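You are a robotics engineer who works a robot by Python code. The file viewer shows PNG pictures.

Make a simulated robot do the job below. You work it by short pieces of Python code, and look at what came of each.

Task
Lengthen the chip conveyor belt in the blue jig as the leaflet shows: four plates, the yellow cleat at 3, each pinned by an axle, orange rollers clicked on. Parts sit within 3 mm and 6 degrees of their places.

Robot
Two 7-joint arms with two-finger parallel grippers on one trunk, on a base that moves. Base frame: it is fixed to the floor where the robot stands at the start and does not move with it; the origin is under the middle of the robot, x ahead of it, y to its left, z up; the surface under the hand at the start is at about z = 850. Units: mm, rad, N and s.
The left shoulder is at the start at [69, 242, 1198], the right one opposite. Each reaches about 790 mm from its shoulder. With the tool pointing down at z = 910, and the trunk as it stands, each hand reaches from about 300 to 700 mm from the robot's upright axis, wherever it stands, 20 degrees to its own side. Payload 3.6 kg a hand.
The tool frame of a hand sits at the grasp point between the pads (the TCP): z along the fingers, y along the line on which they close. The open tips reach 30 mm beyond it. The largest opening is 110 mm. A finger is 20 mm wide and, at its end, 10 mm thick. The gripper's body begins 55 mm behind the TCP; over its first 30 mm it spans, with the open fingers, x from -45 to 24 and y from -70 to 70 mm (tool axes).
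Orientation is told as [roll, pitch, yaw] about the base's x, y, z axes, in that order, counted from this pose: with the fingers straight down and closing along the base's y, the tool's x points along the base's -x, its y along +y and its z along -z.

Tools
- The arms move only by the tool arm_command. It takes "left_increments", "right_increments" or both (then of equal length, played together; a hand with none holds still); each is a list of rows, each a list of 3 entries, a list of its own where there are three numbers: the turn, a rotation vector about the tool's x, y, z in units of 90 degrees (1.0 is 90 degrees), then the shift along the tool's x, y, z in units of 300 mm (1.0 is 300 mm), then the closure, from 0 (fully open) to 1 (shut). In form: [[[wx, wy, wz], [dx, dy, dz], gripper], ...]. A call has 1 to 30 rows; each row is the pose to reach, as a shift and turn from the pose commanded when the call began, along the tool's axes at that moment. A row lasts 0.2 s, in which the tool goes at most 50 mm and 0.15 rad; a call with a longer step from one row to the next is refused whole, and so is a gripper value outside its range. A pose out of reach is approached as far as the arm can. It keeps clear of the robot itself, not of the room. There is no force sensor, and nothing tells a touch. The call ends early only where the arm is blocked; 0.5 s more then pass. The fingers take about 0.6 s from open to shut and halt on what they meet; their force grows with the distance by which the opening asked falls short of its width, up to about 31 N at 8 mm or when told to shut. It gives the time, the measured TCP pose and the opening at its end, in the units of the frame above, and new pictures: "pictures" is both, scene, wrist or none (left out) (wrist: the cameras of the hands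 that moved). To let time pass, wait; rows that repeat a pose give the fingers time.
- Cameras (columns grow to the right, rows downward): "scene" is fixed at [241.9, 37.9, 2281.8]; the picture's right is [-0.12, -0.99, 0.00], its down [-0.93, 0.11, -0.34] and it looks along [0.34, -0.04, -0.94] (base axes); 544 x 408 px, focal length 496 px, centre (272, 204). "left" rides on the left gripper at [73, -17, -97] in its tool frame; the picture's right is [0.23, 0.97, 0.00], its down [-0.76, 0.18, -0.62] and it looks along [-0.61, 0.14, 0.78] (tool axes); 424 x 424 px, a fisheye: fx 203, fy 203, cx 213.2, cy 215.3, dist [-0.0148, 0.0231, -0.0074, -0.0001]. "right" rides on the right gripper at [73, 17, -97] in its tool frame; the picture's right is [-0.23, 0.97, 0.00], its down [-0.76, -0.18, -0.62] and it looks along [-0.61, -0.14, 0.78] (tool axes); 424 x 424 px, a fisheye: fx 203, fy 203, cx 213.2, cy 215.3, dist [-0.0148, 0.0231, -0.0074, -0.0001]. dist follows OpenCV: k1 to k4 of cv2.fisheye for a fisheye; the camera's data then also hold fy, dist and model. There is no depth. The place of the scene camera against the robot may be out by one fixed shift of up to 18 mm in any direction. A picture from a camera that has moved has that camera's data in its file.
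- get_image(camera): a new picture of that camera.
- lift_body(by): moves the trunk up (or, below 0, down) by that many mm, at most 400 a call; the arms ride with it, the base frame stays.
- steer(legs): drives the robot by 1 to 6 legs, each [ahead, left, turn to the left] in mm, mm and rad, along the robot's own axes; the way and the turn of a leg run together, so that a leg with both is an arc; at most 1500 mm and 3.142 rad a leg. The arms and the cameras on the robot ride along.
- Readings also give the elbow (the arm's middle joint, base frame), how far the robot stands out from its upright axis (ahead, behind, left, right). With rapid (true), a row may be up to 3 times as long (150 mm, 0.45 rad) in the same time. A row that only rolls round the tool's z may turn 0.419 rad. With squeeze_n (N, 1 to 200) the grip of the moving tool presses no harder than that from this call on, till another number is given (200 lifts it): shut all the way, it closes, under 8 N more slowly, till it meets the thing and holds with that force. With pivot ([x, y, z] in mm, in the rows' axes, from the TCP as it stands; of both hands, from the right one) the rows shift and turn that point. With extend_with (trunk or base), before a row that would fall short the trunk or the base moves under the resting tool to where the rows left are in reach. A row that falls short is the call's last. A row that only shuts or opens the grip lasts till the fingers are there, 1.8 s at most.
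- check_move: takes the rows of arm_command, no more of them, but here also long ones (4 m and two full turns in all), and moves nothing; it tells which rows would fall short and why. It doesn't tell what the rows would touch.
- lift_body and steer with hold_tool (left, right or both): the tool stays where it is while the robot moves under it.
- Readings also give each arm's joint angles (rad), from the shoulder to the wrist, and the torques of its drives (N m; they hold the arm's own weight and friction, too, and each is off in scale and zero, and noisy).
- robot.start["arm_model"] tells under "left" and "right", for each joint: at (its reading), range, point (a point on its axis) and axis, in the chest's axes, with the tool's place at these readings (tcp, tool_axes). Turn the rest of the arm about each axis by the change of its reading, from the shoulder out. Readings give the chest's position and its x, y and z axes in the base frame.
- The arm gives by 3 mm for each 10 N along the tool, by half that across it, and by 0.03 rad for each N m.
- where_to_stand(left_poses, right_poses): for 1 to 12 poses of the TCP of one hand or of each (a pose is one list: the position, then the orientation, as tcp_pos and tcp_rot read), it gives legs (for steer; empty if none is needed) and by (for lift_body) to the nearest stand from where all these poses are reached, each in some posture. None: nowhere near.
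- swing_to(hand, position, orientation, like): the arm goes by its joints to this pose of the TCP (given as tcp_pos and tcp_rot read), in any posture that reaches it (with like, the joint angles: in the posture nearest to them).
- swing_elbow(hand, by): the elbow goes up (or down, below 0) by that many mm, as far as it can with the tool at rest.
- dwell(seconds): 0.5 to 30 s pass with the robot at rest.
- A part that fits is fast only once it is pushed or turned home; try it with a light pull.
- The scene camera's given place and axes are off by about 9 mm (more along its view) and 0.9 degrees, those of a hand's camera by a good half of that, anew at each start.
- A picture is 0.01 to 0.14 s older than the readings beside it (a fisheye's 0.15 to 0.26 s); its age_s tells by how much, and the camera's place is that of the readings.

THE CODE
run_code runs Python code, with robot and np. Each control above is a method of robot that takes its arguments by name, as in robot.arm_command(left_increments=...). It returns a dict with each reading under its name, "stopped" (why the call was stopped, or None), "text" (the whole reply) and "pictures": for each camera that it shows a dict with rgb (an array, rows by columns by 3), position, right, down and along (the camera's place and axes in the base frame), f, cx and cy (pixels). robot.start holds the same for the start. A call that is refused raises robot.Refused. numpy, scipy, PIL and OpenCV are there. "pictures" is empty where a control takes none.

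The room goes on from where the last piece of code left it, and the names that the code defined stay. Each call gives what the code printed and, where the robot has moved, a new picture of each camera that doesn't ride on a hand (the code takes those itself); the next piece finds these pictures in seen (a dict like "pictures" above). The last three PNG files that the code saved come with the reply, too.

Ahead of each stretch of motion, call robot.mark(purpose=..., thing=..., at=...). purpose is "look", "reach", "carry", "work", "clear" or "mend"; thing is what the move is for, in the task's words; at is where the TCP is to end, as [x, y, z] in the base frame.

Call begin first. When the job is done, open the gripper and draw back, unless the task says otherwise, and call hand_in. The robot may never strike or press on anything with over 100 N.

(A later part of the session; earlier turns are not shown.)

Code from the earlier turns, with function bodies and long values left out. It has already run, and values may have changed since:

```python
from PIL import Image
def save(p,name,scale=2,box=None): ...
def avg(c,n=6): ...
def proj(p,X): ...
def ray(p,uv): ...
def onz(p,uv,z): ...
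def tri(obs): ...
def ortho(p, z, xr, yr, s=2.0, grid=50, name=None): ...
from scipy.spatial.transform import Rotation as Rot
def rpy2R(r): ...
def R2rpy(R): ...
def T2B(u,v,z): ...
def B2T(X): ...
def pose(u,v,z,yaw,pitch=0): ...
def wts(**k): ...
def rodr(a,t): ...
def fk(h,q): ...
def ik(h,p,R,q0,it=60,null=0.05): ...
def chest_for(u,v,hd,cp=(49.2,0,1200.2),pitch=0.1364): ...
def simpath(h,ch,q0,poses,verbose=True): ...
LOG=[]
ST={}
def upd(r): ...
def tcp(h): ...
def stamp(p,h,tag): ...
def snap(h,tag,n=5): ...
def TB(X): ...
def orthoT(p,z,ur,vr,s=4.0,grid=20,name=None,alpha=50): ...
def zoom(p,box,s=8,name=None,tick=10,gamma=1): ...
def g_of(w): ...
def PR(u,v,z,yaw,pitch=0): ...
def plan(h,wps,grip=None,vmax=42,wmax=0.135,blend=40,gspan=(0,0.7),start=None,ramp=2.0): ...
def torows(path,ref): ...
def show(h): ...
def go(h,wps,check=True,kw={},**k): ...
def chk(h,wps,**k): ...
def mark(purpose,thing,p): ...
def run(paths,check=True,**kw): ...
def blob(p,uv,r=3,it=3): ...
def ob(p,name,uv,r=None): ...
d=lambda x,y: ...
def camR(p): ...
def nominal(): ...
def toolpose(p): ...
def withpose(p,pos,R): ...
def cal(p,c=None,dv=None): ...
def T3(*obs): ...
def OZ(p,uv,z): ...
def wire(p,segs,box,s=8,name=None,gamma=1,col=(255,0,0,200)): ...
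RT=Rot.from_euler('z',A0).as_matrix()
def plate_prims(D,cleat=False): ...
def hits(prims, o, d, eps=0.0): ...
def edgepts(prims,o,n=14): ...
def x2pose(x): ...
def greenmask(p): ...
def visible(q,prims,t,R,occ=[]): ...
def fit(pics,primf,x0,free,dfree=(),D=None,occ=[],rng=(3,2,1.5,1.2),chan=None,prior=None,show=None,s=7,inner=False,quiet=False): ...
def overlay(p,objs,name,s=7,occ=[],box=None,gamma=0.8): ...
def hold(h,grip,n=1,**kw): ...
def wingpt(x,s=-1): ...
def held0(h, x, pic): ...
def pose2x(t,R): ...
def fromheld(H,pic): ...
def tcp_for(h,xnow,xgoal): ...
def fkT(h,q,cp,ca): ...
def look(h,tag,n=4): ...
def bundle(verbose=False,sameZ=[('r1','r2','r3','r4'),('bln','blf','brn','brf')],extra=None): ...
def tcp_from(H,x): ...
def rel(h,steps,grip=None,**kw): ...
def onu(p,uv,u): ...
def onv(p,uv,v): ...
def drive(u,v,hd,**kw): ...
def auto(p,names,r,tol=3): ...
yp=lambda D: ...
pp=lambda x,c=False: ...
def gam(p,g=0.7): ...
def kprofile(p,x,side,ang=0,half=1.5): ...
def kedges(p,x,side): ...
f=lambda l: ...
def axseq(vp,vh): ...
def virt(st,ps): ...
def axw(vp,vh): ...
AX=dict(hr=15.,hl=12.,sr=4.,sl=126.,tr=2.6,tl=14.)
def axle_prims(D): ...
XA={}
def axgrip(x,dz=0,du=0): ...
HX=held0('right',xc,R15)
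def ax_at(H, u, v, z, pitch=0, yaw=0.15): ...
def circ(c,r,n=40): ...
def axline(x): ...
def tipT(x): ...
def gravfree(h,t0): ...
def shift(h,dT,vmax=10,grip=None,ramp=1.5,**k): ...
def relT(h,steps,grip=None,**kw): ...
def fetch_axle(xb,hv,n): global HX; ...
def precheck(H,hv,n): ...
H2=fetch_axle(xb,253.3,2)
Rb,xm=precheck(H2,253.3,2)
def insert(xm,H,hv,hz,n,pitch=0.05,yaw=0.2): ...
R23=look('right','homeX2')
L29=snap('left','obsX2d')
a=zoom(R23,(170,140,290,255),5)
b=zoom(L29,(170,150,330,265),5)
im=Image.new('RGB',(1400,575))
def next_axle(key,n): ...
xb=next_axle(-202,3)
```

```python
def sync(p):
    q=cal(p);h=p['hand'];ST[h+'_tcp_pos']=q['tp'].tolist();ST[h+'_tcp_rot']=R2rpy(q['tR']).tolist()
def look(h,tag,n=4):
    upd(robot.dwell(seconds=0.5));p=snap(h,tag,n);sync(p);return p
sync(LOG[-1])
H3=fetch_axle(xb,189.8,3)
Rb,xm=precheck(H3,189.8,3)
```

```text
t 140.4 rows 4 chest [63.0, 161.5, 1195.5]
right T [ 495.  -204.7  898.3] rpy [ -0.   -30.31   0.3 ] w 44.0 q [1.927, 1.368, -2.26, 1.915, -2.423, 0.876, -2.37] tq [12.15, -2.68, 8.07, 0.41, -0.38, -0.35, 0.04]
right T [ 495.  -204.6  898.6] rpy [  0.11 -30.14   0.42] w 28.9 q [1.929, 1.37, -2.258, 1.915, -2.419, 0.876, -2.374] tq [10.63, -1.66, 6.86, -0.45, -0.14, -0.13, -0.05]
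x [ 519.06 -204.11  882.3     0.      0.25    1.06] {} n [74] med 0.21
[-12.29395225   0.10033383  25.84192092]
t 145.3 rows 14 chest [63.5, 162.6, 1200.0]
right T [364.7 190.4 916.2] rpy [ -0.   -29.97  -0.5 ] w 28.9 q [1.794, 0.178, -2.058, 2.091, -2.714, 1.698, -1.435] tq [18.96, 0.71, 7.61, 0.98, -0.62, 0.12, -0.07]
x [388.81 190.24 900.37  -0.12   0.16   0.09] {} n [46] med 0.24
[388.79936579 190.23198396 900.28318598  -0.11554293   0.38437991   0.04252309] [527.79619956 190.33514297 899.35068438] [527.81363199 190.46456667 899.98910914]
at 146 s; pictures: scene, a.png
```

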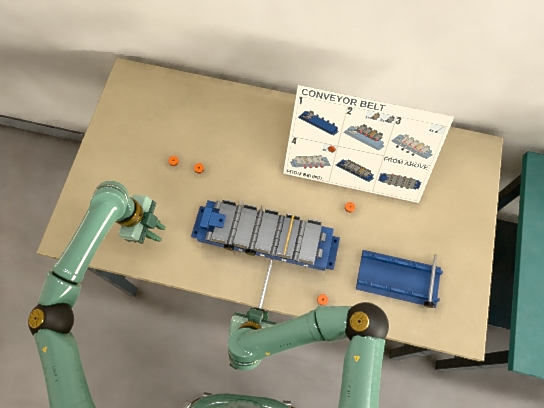

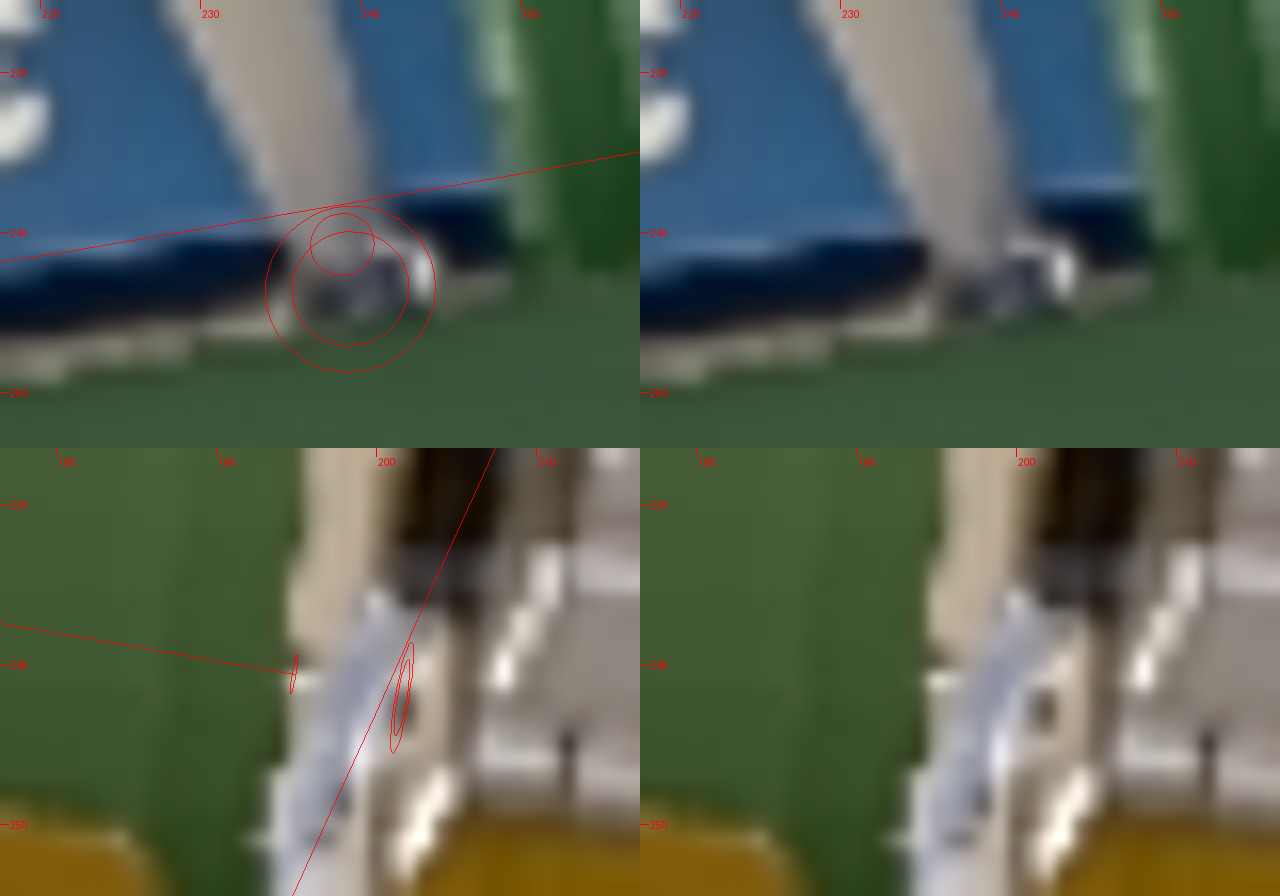

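```python
insert(xm,H3,190.1,900.7,3)
R24=look('right','homeX3');L30=snap('left','obsX3d')
a=zoom(R24,(170,140,290,255),4);b=zoom(L30,(170,150,330,265),4);im=Image.new('RGB',(1120,460));im.paste(a,(0,0));im.paste(b,(480,0));im.save('a.png')
```

```text
t 148.4 rows 9 chest [63.2, 162.2, 1199.0]
right T [434.4 189.1 915.7] rpy [  0.11 -29.97  -0.5 ] w 0.3 q [1.791, 0.243, -2.044, 1.908, -2.63, 1.543, -1.587] tq [20.72, 0.94, 7.57, -0.01, -0.45, 0.1, 0.02]
F [-0.7 -0.8  3. ] lag [-3.   0.7  1.1]
t 150.7 rows 10 chest [59.5, 163.0, 1199.5]
right T [503.  191.7 927. ] rpy [ -0.   -29.85  -0.1 ] w 0.3 q [1.782, 0.25, -2.007, 1.653, -2.489, 1.4, -1.792] tq [14.17, 4.07, 0.72, -7.95, -1.76, -0.62, -0.02]
lag [ 11.3  -2.3 -11.3] F [ 24.8   3.9 -27.9]
F [ 23.8   3.1 -24.8]
Traceback (most recent call last):
  File "code75", line 2, in <module>
    insert(xm,H3,190.1,900.7,3)
    ~~~~~~^^^^^^^^^^^^^^^^^^^^^
  File "code72", line 11, in insert
    if np.abs(F).max()>10: raise RuntimeError('load')
                           ^^^^^^^^^^^^^^^^^^^^^^^^^^
RuntimeError: load
at 151 s; pictures: scene
```

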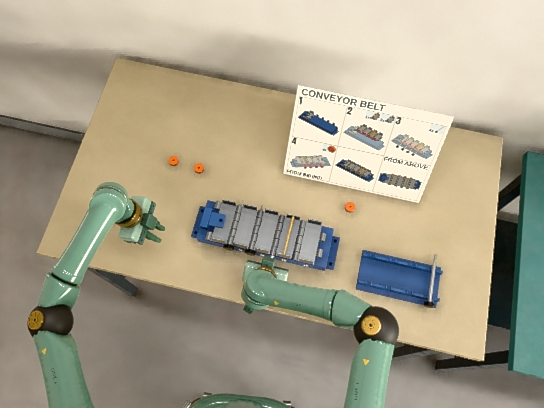

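```python
R24=snap('right','mis');L30=snap('left','mis');S5=snap('scene','mis')
save(R24,'r.png',2.5);zoom(L30,(100,140,330,290),5,'b.png');zoom(S5,(180,180,350,320),6,'a.png')
```

```text
at 151 s; pictures: r.png, b.png, a.png
```

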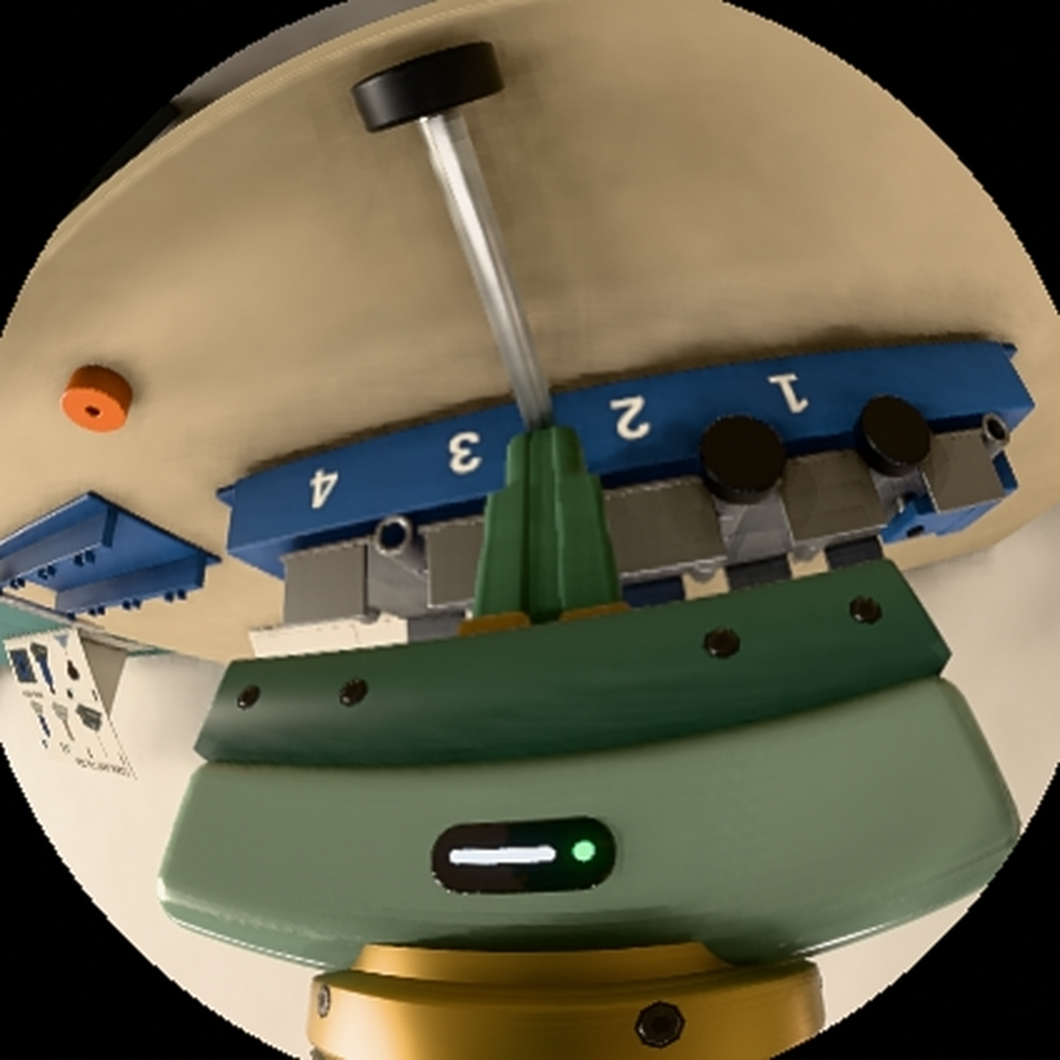

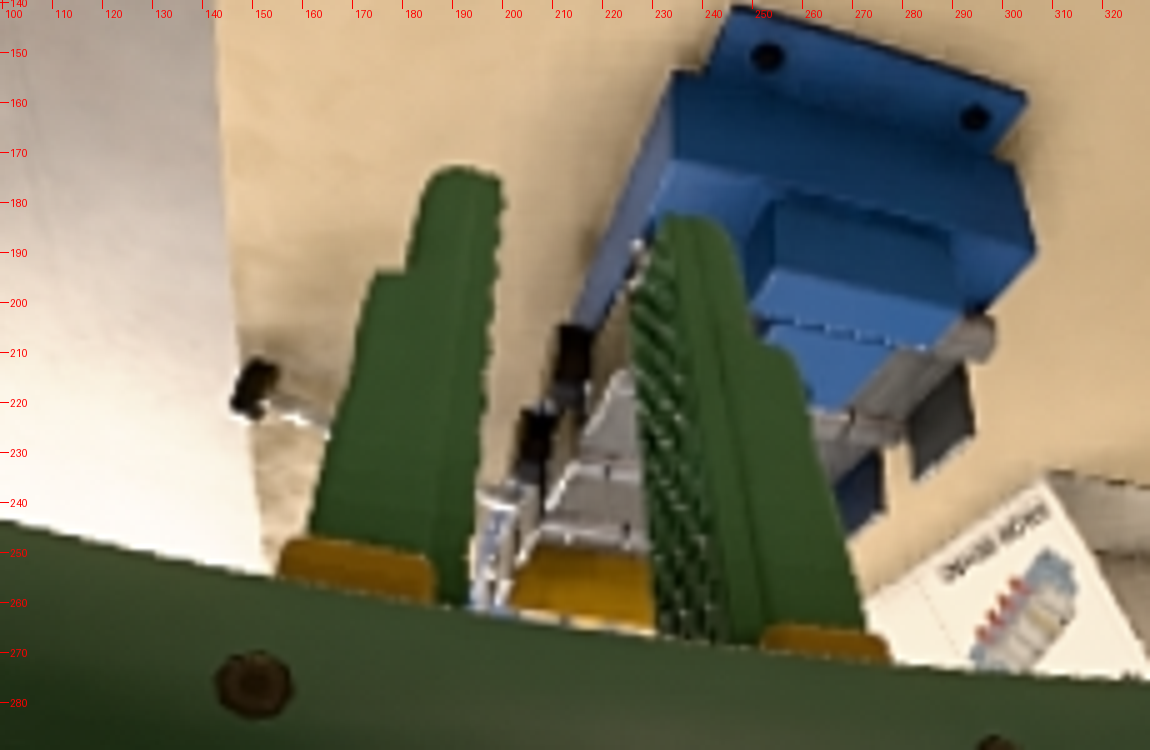

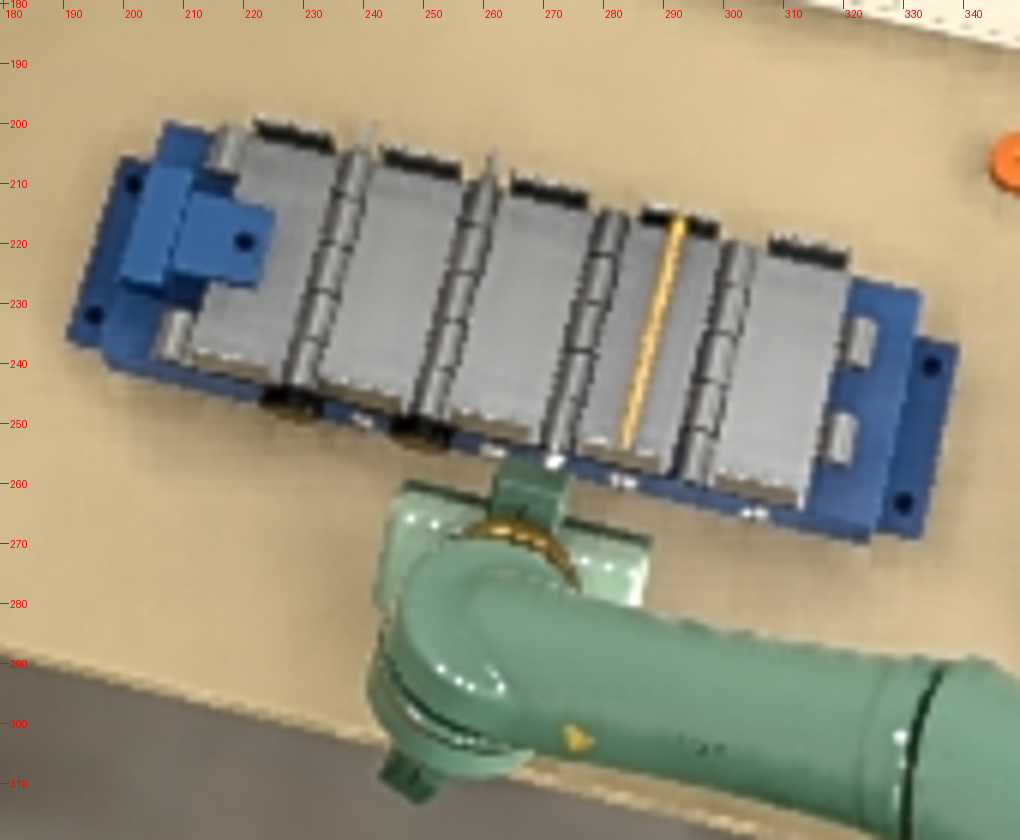

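```python
x,_=fit([R24],axle_prims,[420,186,863,0,-16,1],[0,1,2,4,5],D=AX,rng=(12,8,6,4,3,2,1.5),prior=[10,10,3,1,3,3],show='a.png',s=4)
print(tipT(x))
mark('mend','third axle, slipped from the grip',T2B(497,190,945))
relT('right',[(-5,1,5),(-10,2,11),(-13,2,18),(-16,2,30)])
R25=look('right','mis2');S5=snap('scene','mis2')
x,_=fit([R25],axle_prims,x,[0,1,2,4,5],D=AX,rng=(6,4,3,2,1.5),prior=[10,10,3,1,3,3])
print(tipT(x))
overlay(R25,[(axle_prims(AX),)+x2pose(x)],'b.png',s=5,box=(110,0,330,250))
```

```text
x [422.97 189.76 871.51   0.   -19.95   2.12] {} n [68] med 0.26
[553.53989492 194.59261547 918.93798067]
right T [495.8 191.8 945.9] rpy [ -0.23 -30.42  -0.21] w 0.3 q [1.834, 0.255, -2.002, 1.716, -2.485, 1.445, -1.773] tq [21.76, 0.43, 7.94, -1.82, -0.47, 0.02, 0.0]
x [421.09 190.66 870.55   0.   -20.06   1.79] {} n [74] med 0.14
[551.58685612 194.73515355 918.23809433]
at 152 s; pictures: scene, a.png, b.png
```

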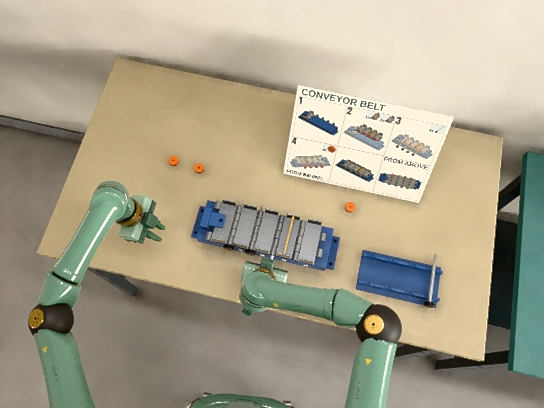

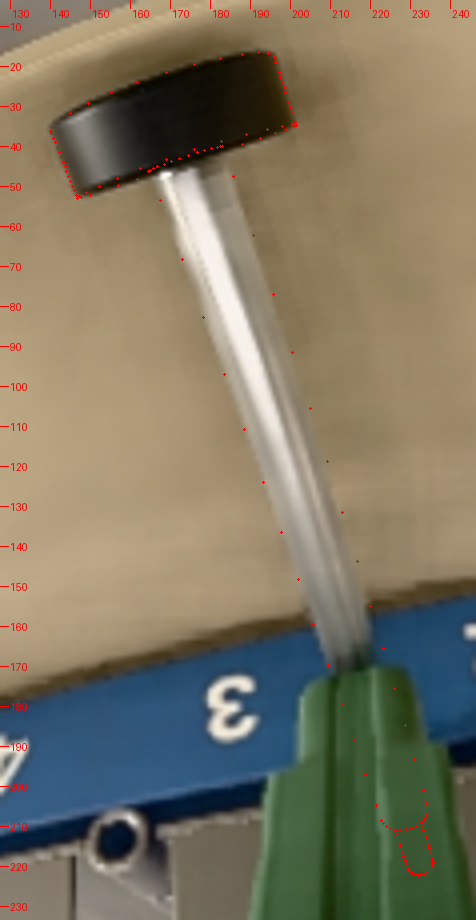

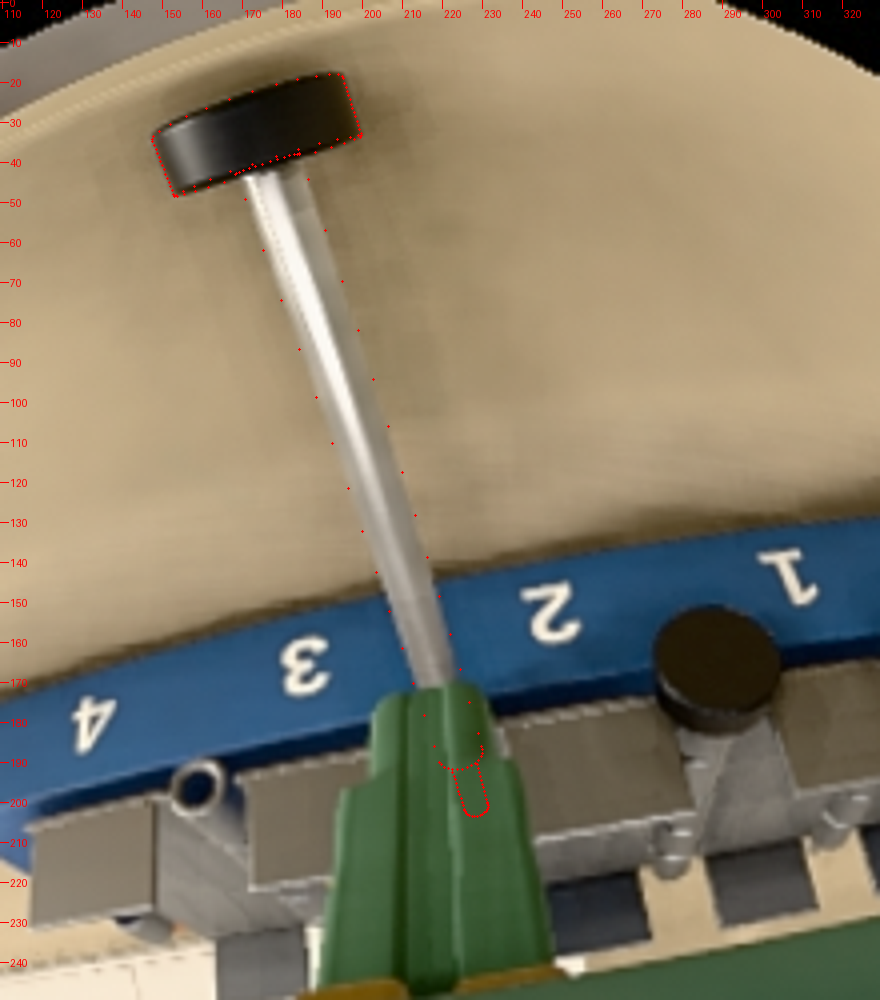

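```python
R25=look('right','mis3');L31=snap('left','mis3')
x,D=fit([R25,L31,R24],axle_prims,[421,190,866,0,-16,1],[0,1,2,4,5],('hr','sr'),D=AX,rng=(8,6,4,3,2,1.5))
print(tipT(x))
a=overlay(L31,[(axle_prims(D),)+x2pose(x)],None,s=10,box=(135,200,225,260));a.save('a.png')
overlay(R25,[(axle_prims(D),)+x2pose(x)],'b.png',s=4,box=(130,0,260,215))
print(T3((R25,(173,33)),(L31,(150.3,217.3))))
```

```text
x [423.34 189.54 865.63   0.   -17.87   0.47] {'hr': np.float64(14.11), 'sr': np.float64(2.53)} n [71, 103, 64] med 0.52
[555.63448313 190.61751161 908.27871878]
[418.3 189.1 861.3] [[-0.0, 0.1], [-0.0, -0.0]]
[418.3245428  189.12560254 861.3113081 ]
at 153 s; pictures: scene, a.png, b.png
```

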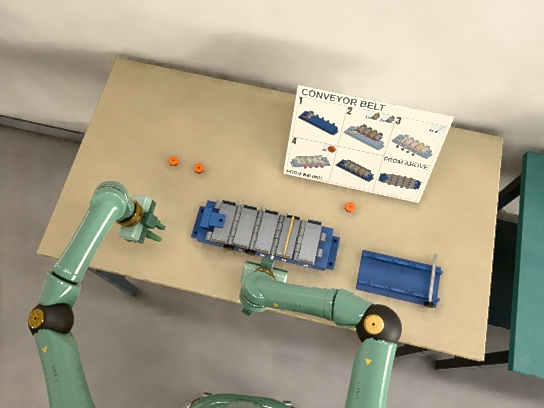

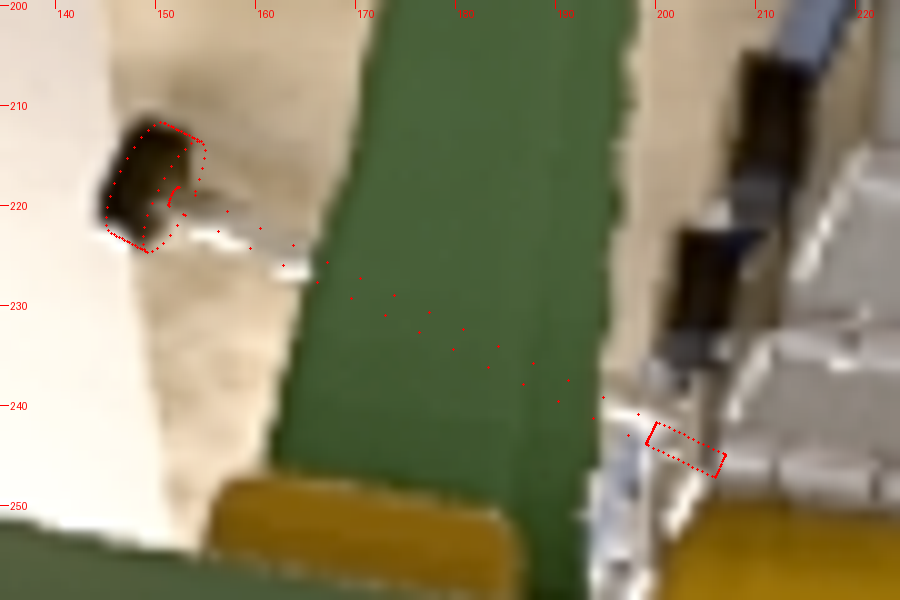

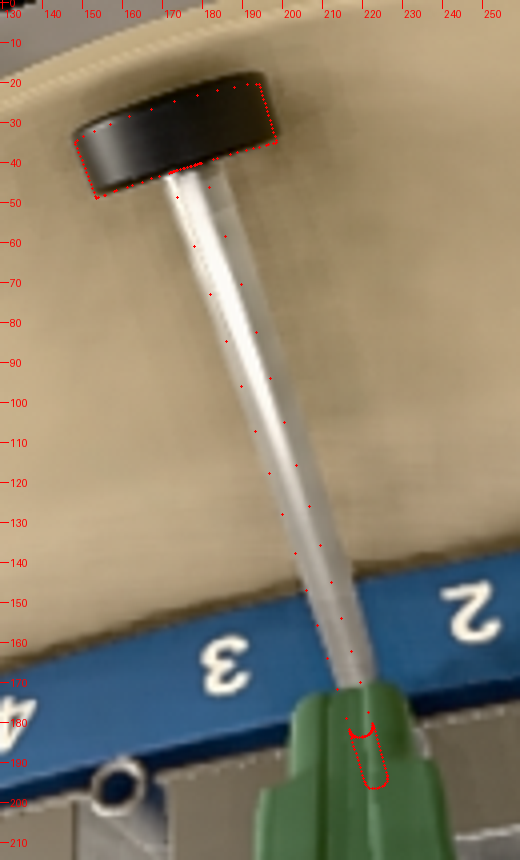

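```python
AX2=dict(AX);AX2.update(hr=14.7,hl=10.3)
def regrip(x,dz=0,du=0,pt=-30):
    t,R=x2pose(x);c=B2T(t+R@np.array([0.5,0,-4]));s,co=np.sin(np.radians(-pt)),np.cos(np.radians(-pt))
    return PR(c[0]-9.6*co-30*s+du,c[1],c[2]-9.6*s+30*co+dz,0.3,pt)
xs=np.array([422.3,189.4,863.5,0,-17,0.4])
mark('mend','third axle, regrip its head',regrip(xs)[0])
go('right',[PR(440,190,935,0,-30),regrip(xs,22,-6)],grip=48,blend=12,vmax=30)
R26=look('right','mis4');L32=snap('left','mis4')
x,D=fit([R26,R25],axle_prims,xs,[0,1,2,4,5],('hr',),D=AX2,rng=(5,4,3,2,1.5),prior=[3,3,2,1,.5,1],show='a.png',s=7)
print(tipT(x))
zoom(R26,(170,140,290,255),7,'b.png',gamma=.8)
```

```text
t 154.8 rows 6 chest [64.0, 162.5, 1199.5]
right T [394.6 186.6 903.2] rpy [  0.4  -29.91   0.07] w 47.8 q [1.78, 0.213, -2.082, 2.011, -2.697, 1.592, -1.475] tq [19.15, -0.13, 7.13, 0.45, -0.38, 0.13, 0.01]
x [423.12 189.77 863.73   0.   -16.98   1.21] {'hr': np.float64(14.82)} n [51, 77] med 0.46
[556.02733937 192.57732554 904.3180988 ]
at 155 s; pictures: scene, a.png, b.png
```

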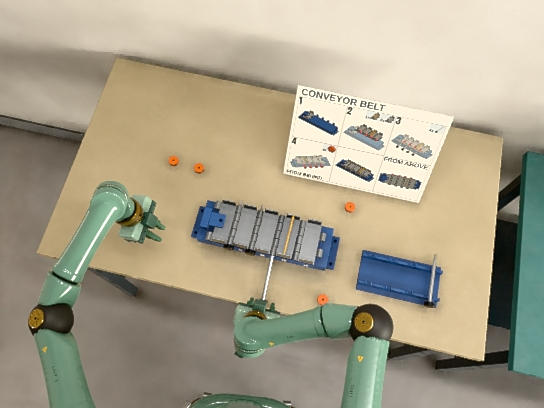

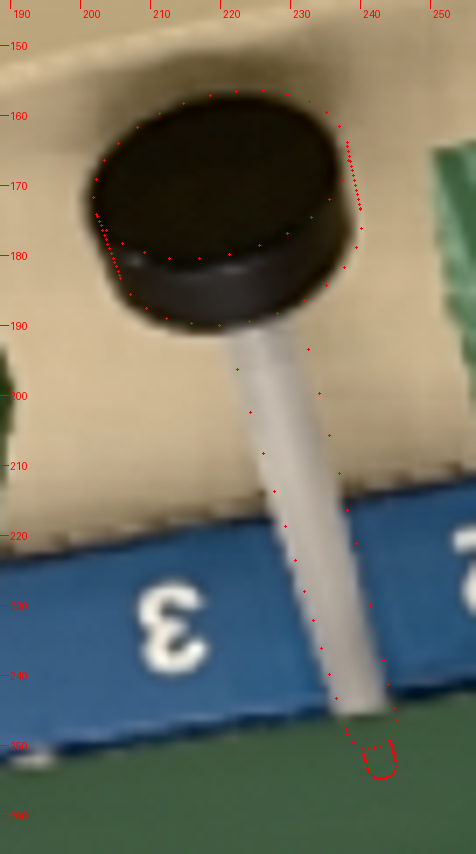

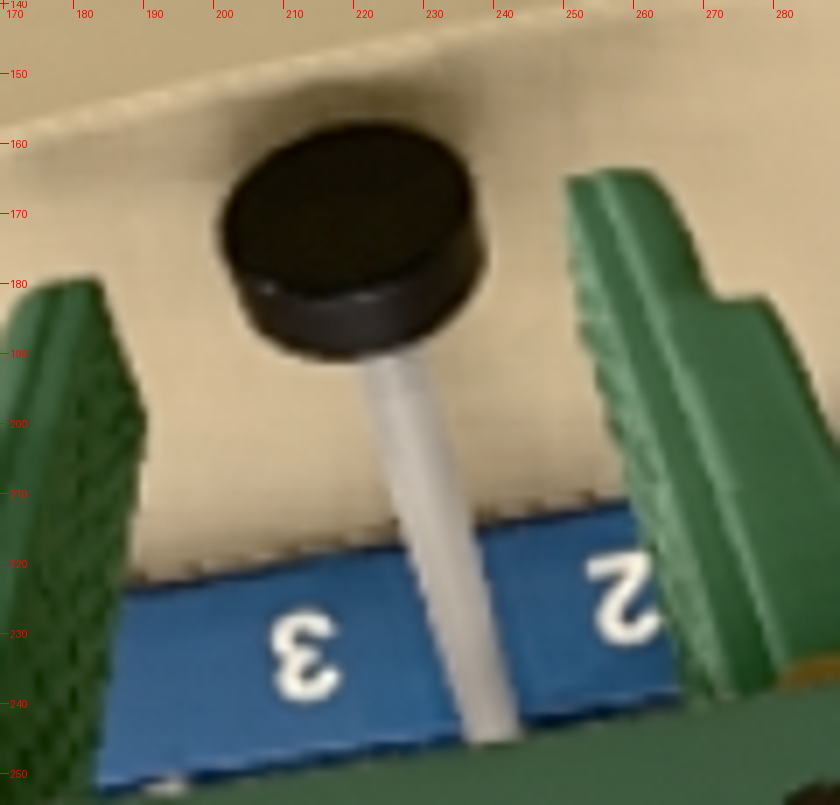

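```python
AX2['hr']=14.6
x,D=fit([R26],axle_prims,[423,189,863.6,0,-17,0.5],[0,1,5],D=AX2,rng=(3,2,1.5),prior=[1,3,2,1,.5,1])
xs=x.copy();xs[0]=(x[0]+422.7)/2
go('right',[regrip(xs,6,-1),regrip(xs)],vmax=10,blend=3)
hold('right',0)
R27=look('right','mis5');L33=snap('left','mis5')
x,D=fit([R27],axle_prims,xs,[0,1,2,4,5],D=AX2,rng=(4,3,2,1.5),prior=[1,2,.5,1,.3,1],show='a.png',s=7)
H3b=held0('right',x,R27);print(H3b[0],tipT(x))
zoom(L33,(100,190,230,270),7,'b.png')
```

```text
x [424.03 188.48 863.6    0.   -17.     1.19] {} n [75] med 0.23
t 156.8 rows 4 chest [63.9, 162.5, 1199.5]
right T [403.  191.3 881.4] rpy [ -0.23 -30.02   0.3 ] w 47.8 q [1.733, 0.194, -2.108, 1.944, -2.719, 1.555, -1.475] tq [18.63, 0.63, 6.78, 0.22, -0.48, 0.07, 0.01]
right T [403.3 190.9 881.4] rpy [ -0.11 -29.91   0.36] w 28.6 q [1.733, 0.197, -2.108, 1.944, -2.719, 1.55, -1.477] tq [19.51, -0.24, 7.05, -0.25, -0.4, 0.19, 0.04]
x [423.46 189.88 865.15   0.   -17.     1.22] {} n [24] med 0.11
[-9.57203209 -0.20058927 24.12494454] [556.36113572 192.7078065  905.7860572 ]
at 158 s; pictures: scene, a.png, b.png
```

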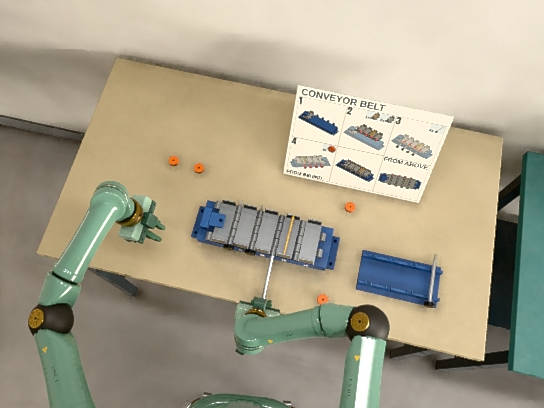

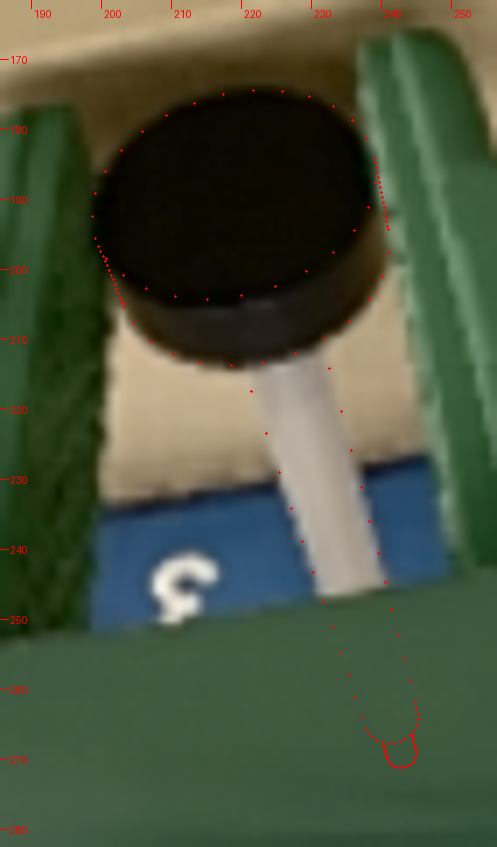

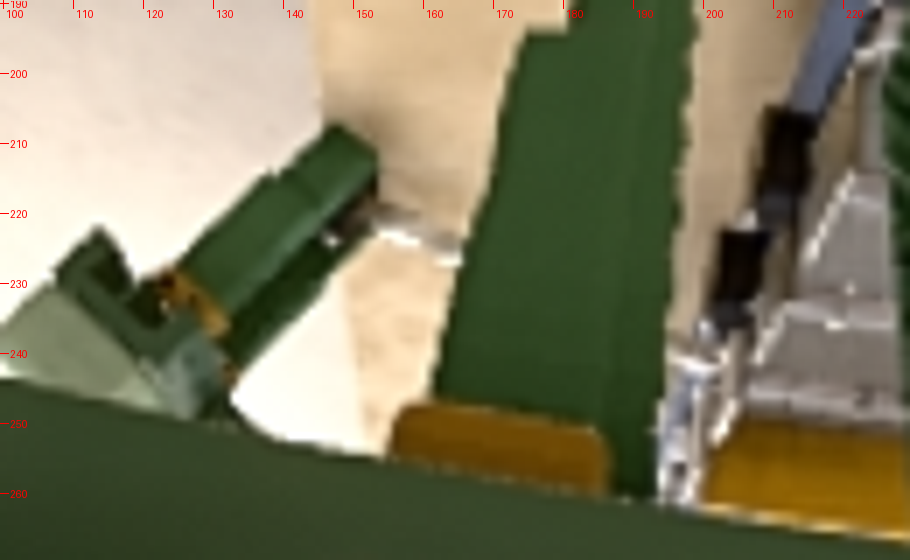

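```python
x[2]=864.6;x[4]=-16.6;x[5]=0.5;H3b=held0('right',x,R27)
p,R=tcp('right');c=T2B(546,190.1,901);axv=RT@np.array([0,1.,0])
wps=[]
for a in np.linspace(0,16.45,7)[1:]:
    dR=Rot.from_rotvec(axv*np.radians(a)).as_matrix();wps.append((c+dR@(p-c),dR@R))
T0=np.array(ST['right_joint torques'])
mark('mend','third axle, raised level',wps[-1][0])
go('right',wps,vmax=8,blend=2)
R28=look('right','mis6');L34=snap('left','mis6');S6=snap('scene','mis6',8)
xn=fromheld(H3b,R28);print(xn,tipT(xn),gravfree('right',T0))
segs=[circ([543.3,190.1,900.5],r) for r in (7.85,5.4)]+[axline(xn)]
wire(L34,segs,(120,210,230,260),11,'a.png',gamma=.8)
overlay(R28,[(axle_prims(AX2),)+x2pose(xn)],'b.png',s=6,box=(190,165,260,255))
orthoT(cal(S6),903,(400,690),(100,280),3.5,20,'c.png',alpha=30)
```

```text
t 160.0 rows 8 chest [64.1, 162.4, 1199.5]
right T [403.5 190.7 923.4] rpy [ -0.   -13.52   0.53] w 28.6 q [1.782, 0.29, -1.944, 1.871, -2.288, 1.492, -1.784] tq [20.09, 0.68, 8.36, -0.64, -0.33, -0.14, -0.03]
[417.98679882 189.70840384 901.02744493   0.08180091  -0.35437728   0.66774658] [556.9747006  191.3282945  901.88716146] [-1.3  0.4  4. ]
at 161 s; pictures: scene, a.png, b.png, c.png
```

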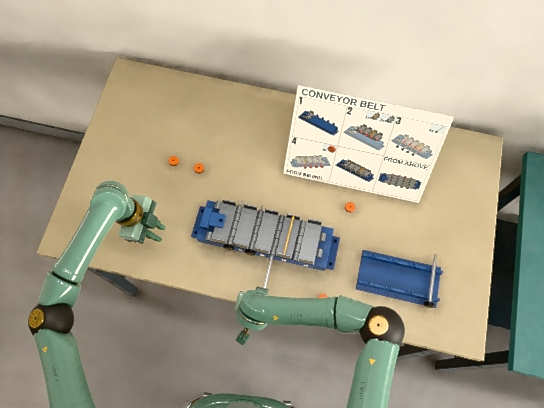

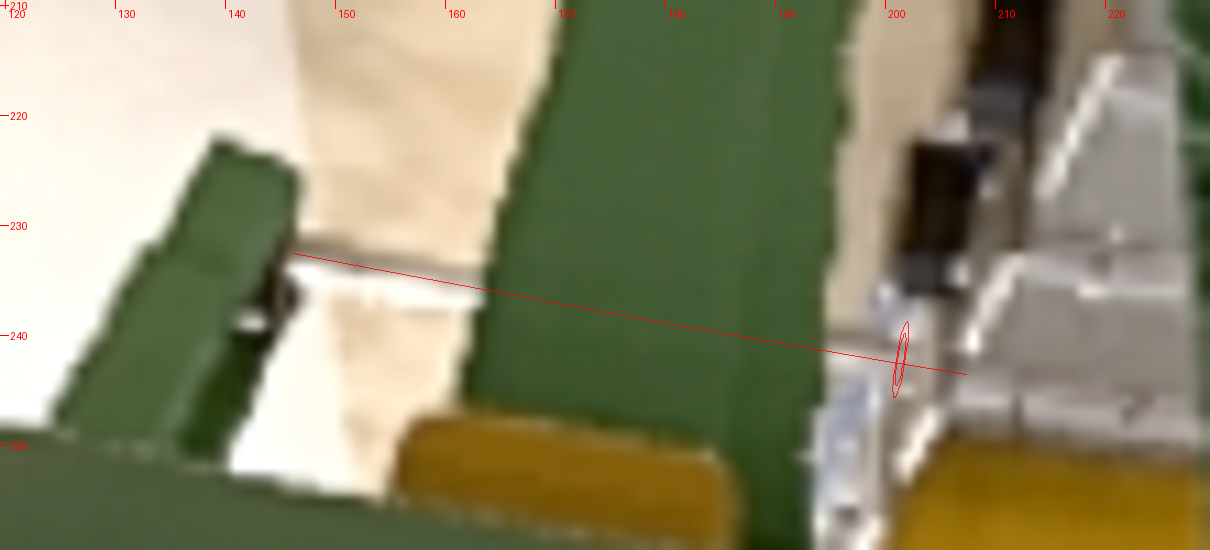

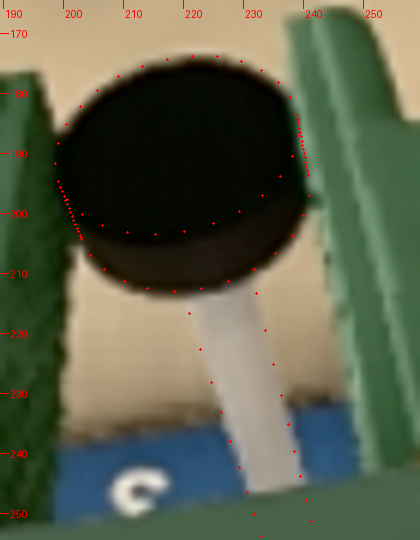

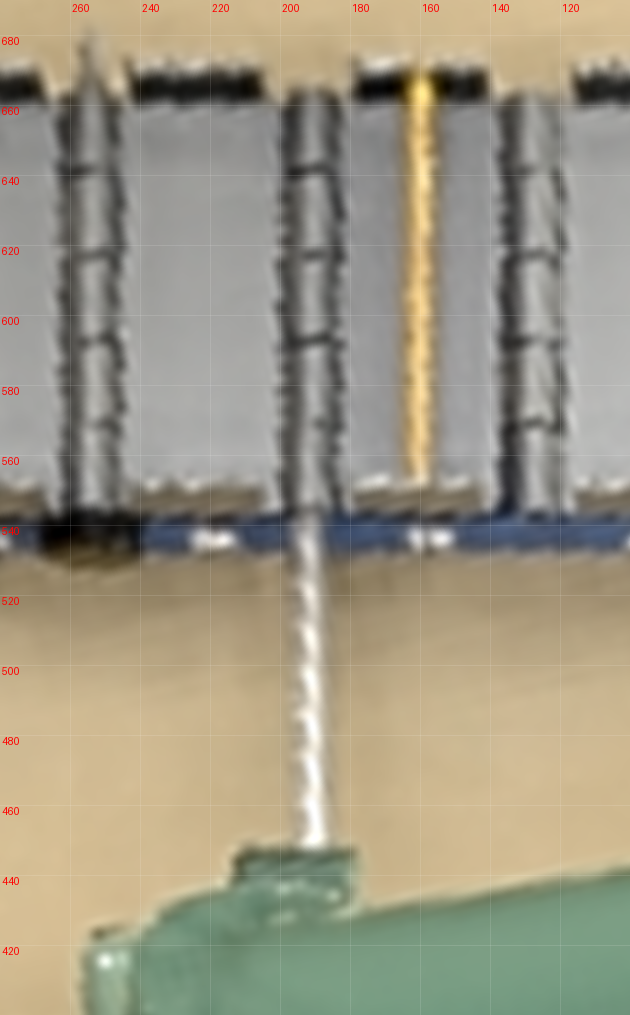

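```python
p,R=tcp('right');c=T2B(465,190.5,901);dR=Rot.from_euler('z',np.radians(-0.85)).as_matrix()
mark('work','third axle, pushed through hinge 3',ax_at(H3b,542,190,900.7)[0])
T0=np.array(ST['right_joint torques'])
p1=c+dR@(p-c)+RT@np.array([2,0,-0.2])
go('right',[(p1,dR@R),(p1+RT@np.array([8,0,0]),dR@R)],vmax=4,blend=1)
def creep(h,d,n,T0,Fmax=7,vmax=6):
    u0=B2T(tcp(h)[0])[0];w0=ST[h+'_grip_width']
    for i in range(n):
        k=int(np.ceil(d/vmax));relT(h,[(d*(j+1)/k,0,0) for j in range(k)])
        F=gravfree(h,T0);lag=u0+d*(i+1)-B2T(tcp(h)[0])[0];print('  F',F,'lag',round(lag,1))
        if F[0]>Fmax or lag>3.5 or abs(ST[h+'_grip_width']-w0)>2: return False
    return True
print(gravfree('right',T0),B2T(p1)+[8,0,0])
```

```text
t 162.0 rows 5 chest [64.1, 162.4, 1199.5]
right T [413.7 189.6 922.1] rpy [ -0.   -13.46  -0.21] w 28.6 q [1.78, 0.286, -1.941, 1.831, -2.272, 1.485, -1.806] tq [20.77, 0.46, 7.96, -0.45, -0.23, 0.04, -0.02]
[-0.  -1.3  0.2] [413.13243255 190.6994145  922.53422984]
at 162 s; pictures: scene
```

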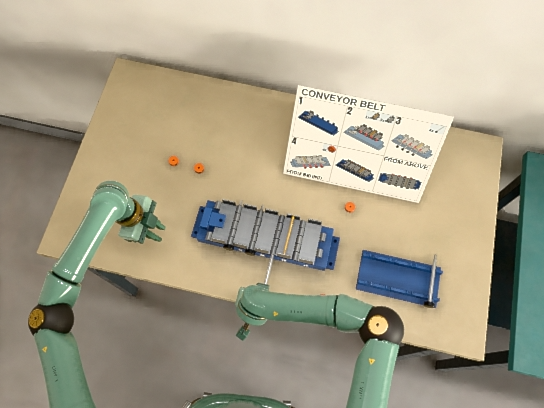

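```python
ok=creep('right',12,4,T0)
R29=look('right','inX3');L35=snap('left','inX3')
xn=fromheld(H3b,R29);print(ok,xn)
overlay(R29,[(axle_prims(AX2),)+x2pose(xn)],'b.png',s=6,box=(190,165,260,255))
```

```text
right T [425.8 191.6 921.7] rpy [ -0.11 -13.64  -0.27] w 28.6 q [1.777, 0.286, -1.941, 1.789, -2.257, 1.471, -1.843] tq [21.43, 0.14, 7.79, -0.21, -0.21, 0.19, 0.05]
  F [-0.7 -1.9  1.7] lag -0.1
right T [437.4 190.7 920.6] rpy [ -0.   -13.46  -0.15] w 28.6 q [1.775, 0.284, -1.939, 1.747, -2.238, 1.461, -1.881] tq [21.47, -0.35, 8.35, -0.64, -0.37, 0.18, 0.08]
  F [-0.3 -1.2  1.9] lag 0.3
right T [450.  189.9 922.5] rpy [ -0.   -13.46  -0.15] w 28.6 q [1.773, 0.281, -1.937, 1.7, -2.217, 1.449, -1.922] tq [22.01, 0.69, 8.4, -0.32, -0.42, -0.12, -0.01]
  F [ 0.4 -1.1  2.4] lag -0.2
right T [460.6 191.4 921. ] rpy [  0.06 -13.35  -0.1 ] w 28.6 q [1.77, 0.278, -1.937, 1.655, -2.201, 1.436, -1.962] tq [22.07, -0.02, 8.31, -0.56, -0.41, 0.12, 0.07]
  F [-0.2 -1.4  2.8] lag 1.1
True [475.90189074 190.3802254  899.91265296   0.06579759  -0.19863765  -0.07009614]
at 166 s; pictures: scene, b.png
```

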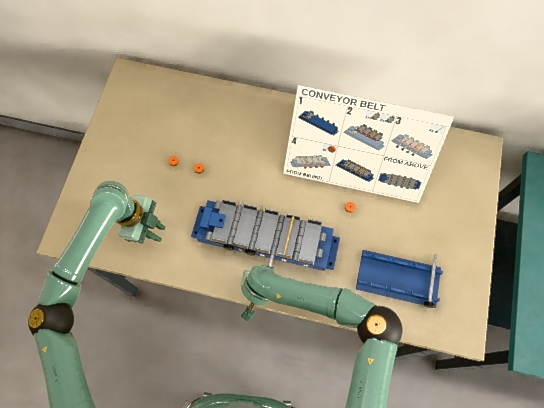

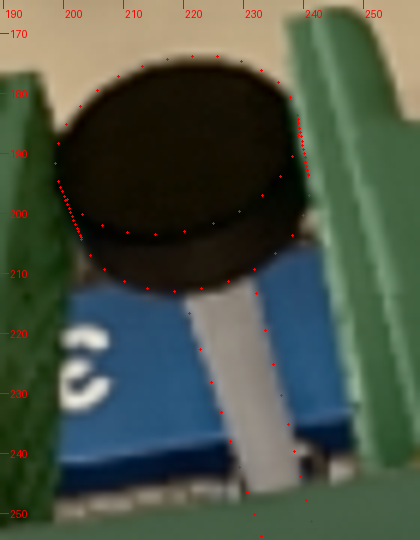

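```python
relT('right',[(7,0,0.1),(15,0,0.3),(23,0,0.4),(30,0,0.5)]);F=gravfree('right',T0);print(F)
if F[0]<7 and ST['right_grip_width']>26:
    ok=creep('right',28,1,T0,vmax=8)
    if ok:
        p,R=tcp('right');u=B2T(p+R@H3b[0])[0];print('head at',u)
        shift('right',[545-u,0,0],vmax=3.5)
R30=look('right','homeX3');L36=snap('left','obsX3d');print(fromheld(H3b,R30))
a=zoom(R30,(170,140,290,255),5);b=zoom(L36,(170,170,280,285),5);im=Image.new('RGB',(1150,575));im.paste(a,(0,0));im.paste(b,(600,0));im.save('a.png')
```

```text
right T [490.3 191.5 921.2] rpy [  0.   -13.46  -0.38] w 28.6 q [1.761, 0.258, -1.932, 1.529, -2.154, 1.415, -2.061] tq [23.32, -0.13, 8.22, -1.43, -0.32, -0.23, -0.11]
[ 0.5 -0.6  3.8]
right T [518.9 190.1 922.2] rpy [ -0.   -13.18  -0.27] w 28.6 q [1.749, 0.232, -1.925, 1.398, -2.107, 1.4, -2.166] tq [25.51, -0.09, 8.78, -1.84, -0.62, -0.37, 0.01]
  F [ 1.3 -0.6  7.3] lag -0.6
head at 533.5276212564027
t 169.5 rows 5 chest [62.5, 161.2, 1198.9]
right T [529.6 190.4 922.7] rpy [ -0.   -13.18  -0.15] w 28.6 q [1.742, 0.218, -1.923, 1.342, -2.087, 1.395, -2.211] tq [27.13, 0.47, 8.9, -3.43, -1.39, -1.25, 0.08]
lag [ 0.7 -0.3 -0.5] F [ 5.8  2.  -0.6]
[543.5003266  190.55263898 901.3821393    0.07265526   0.20240722  -0.06416403]
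at 170 s; pictures: scene, a.png
```

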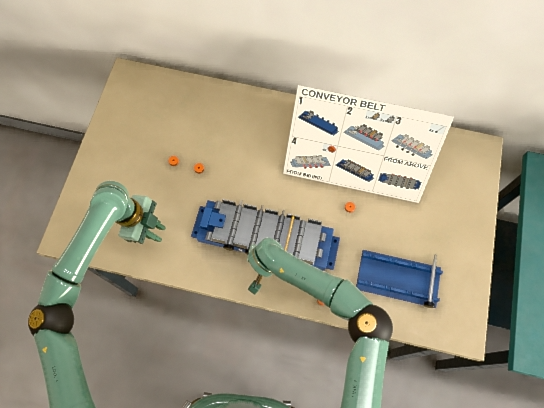

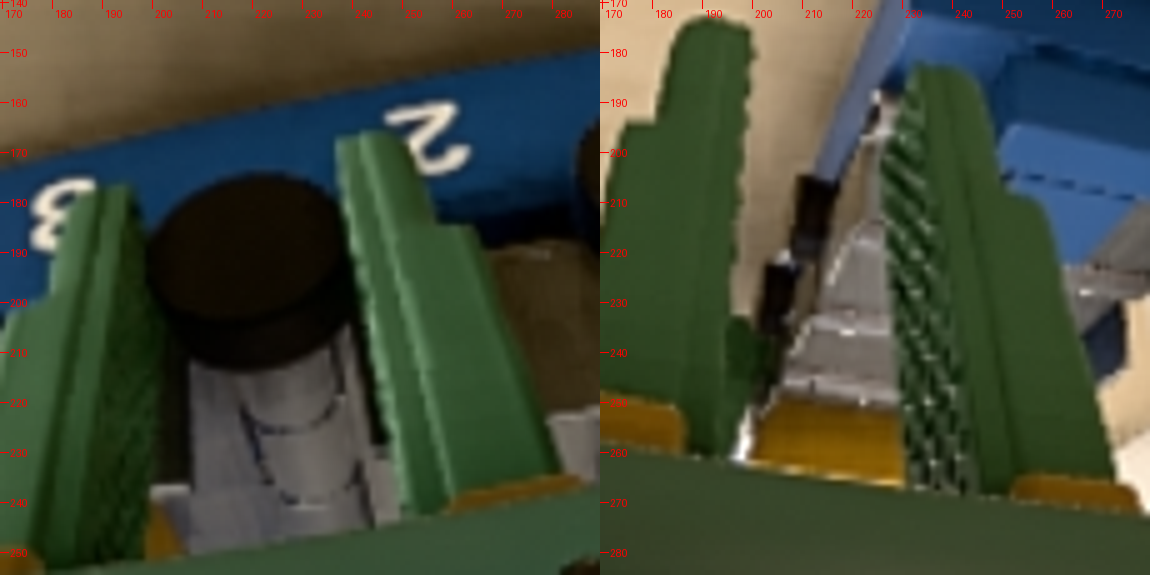

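```python
xb=next_axle(-259,4)
S7=snap('scene','ax3',8);orthoT(cal(S7),903,(510,700),(40,400),4,20,'c.png',alpha=30)
```

```text
right T [529.6 190.4 922.6] rpy [ -0.   -13.29  -0.15] w 28.6 q [1.744, 0.222, -1.923, 1.351, -2.091, 1.395, -2.204] tq [26.09, 0.56, 8.63, -2.2, -0.84, -0.82, 0.06]
right T [529.2 190.  921.9] rpy [ -0.11 -13.58  -0.15] w 43.5 q [1.745, 0.218, -1.927, 1.351, -2.094, 1.396, -2.199] tq [25.29, 0.65, 8.38, -3.07, -0.91, -1.0, 0.05]
t 174.5 rows 15 chest [62.9, 162.6, 1199.0]
right T [ 488.9 -259.3  915.5] rpy [  0.   -30.14   0.53] w 43.9 q [1.876, 1.508, -2.135, 1.85, -2.26, 0.871, -2.669] tq [10.32, -1.91, 8.21, 0.88, -0.3, -0.51, 0.02]
x [ 520.7  -260.66  882.97    0.      0.      0.17] {} n [112] med 0.28
at 175 s; pictures: scene, a.png, c.png
```

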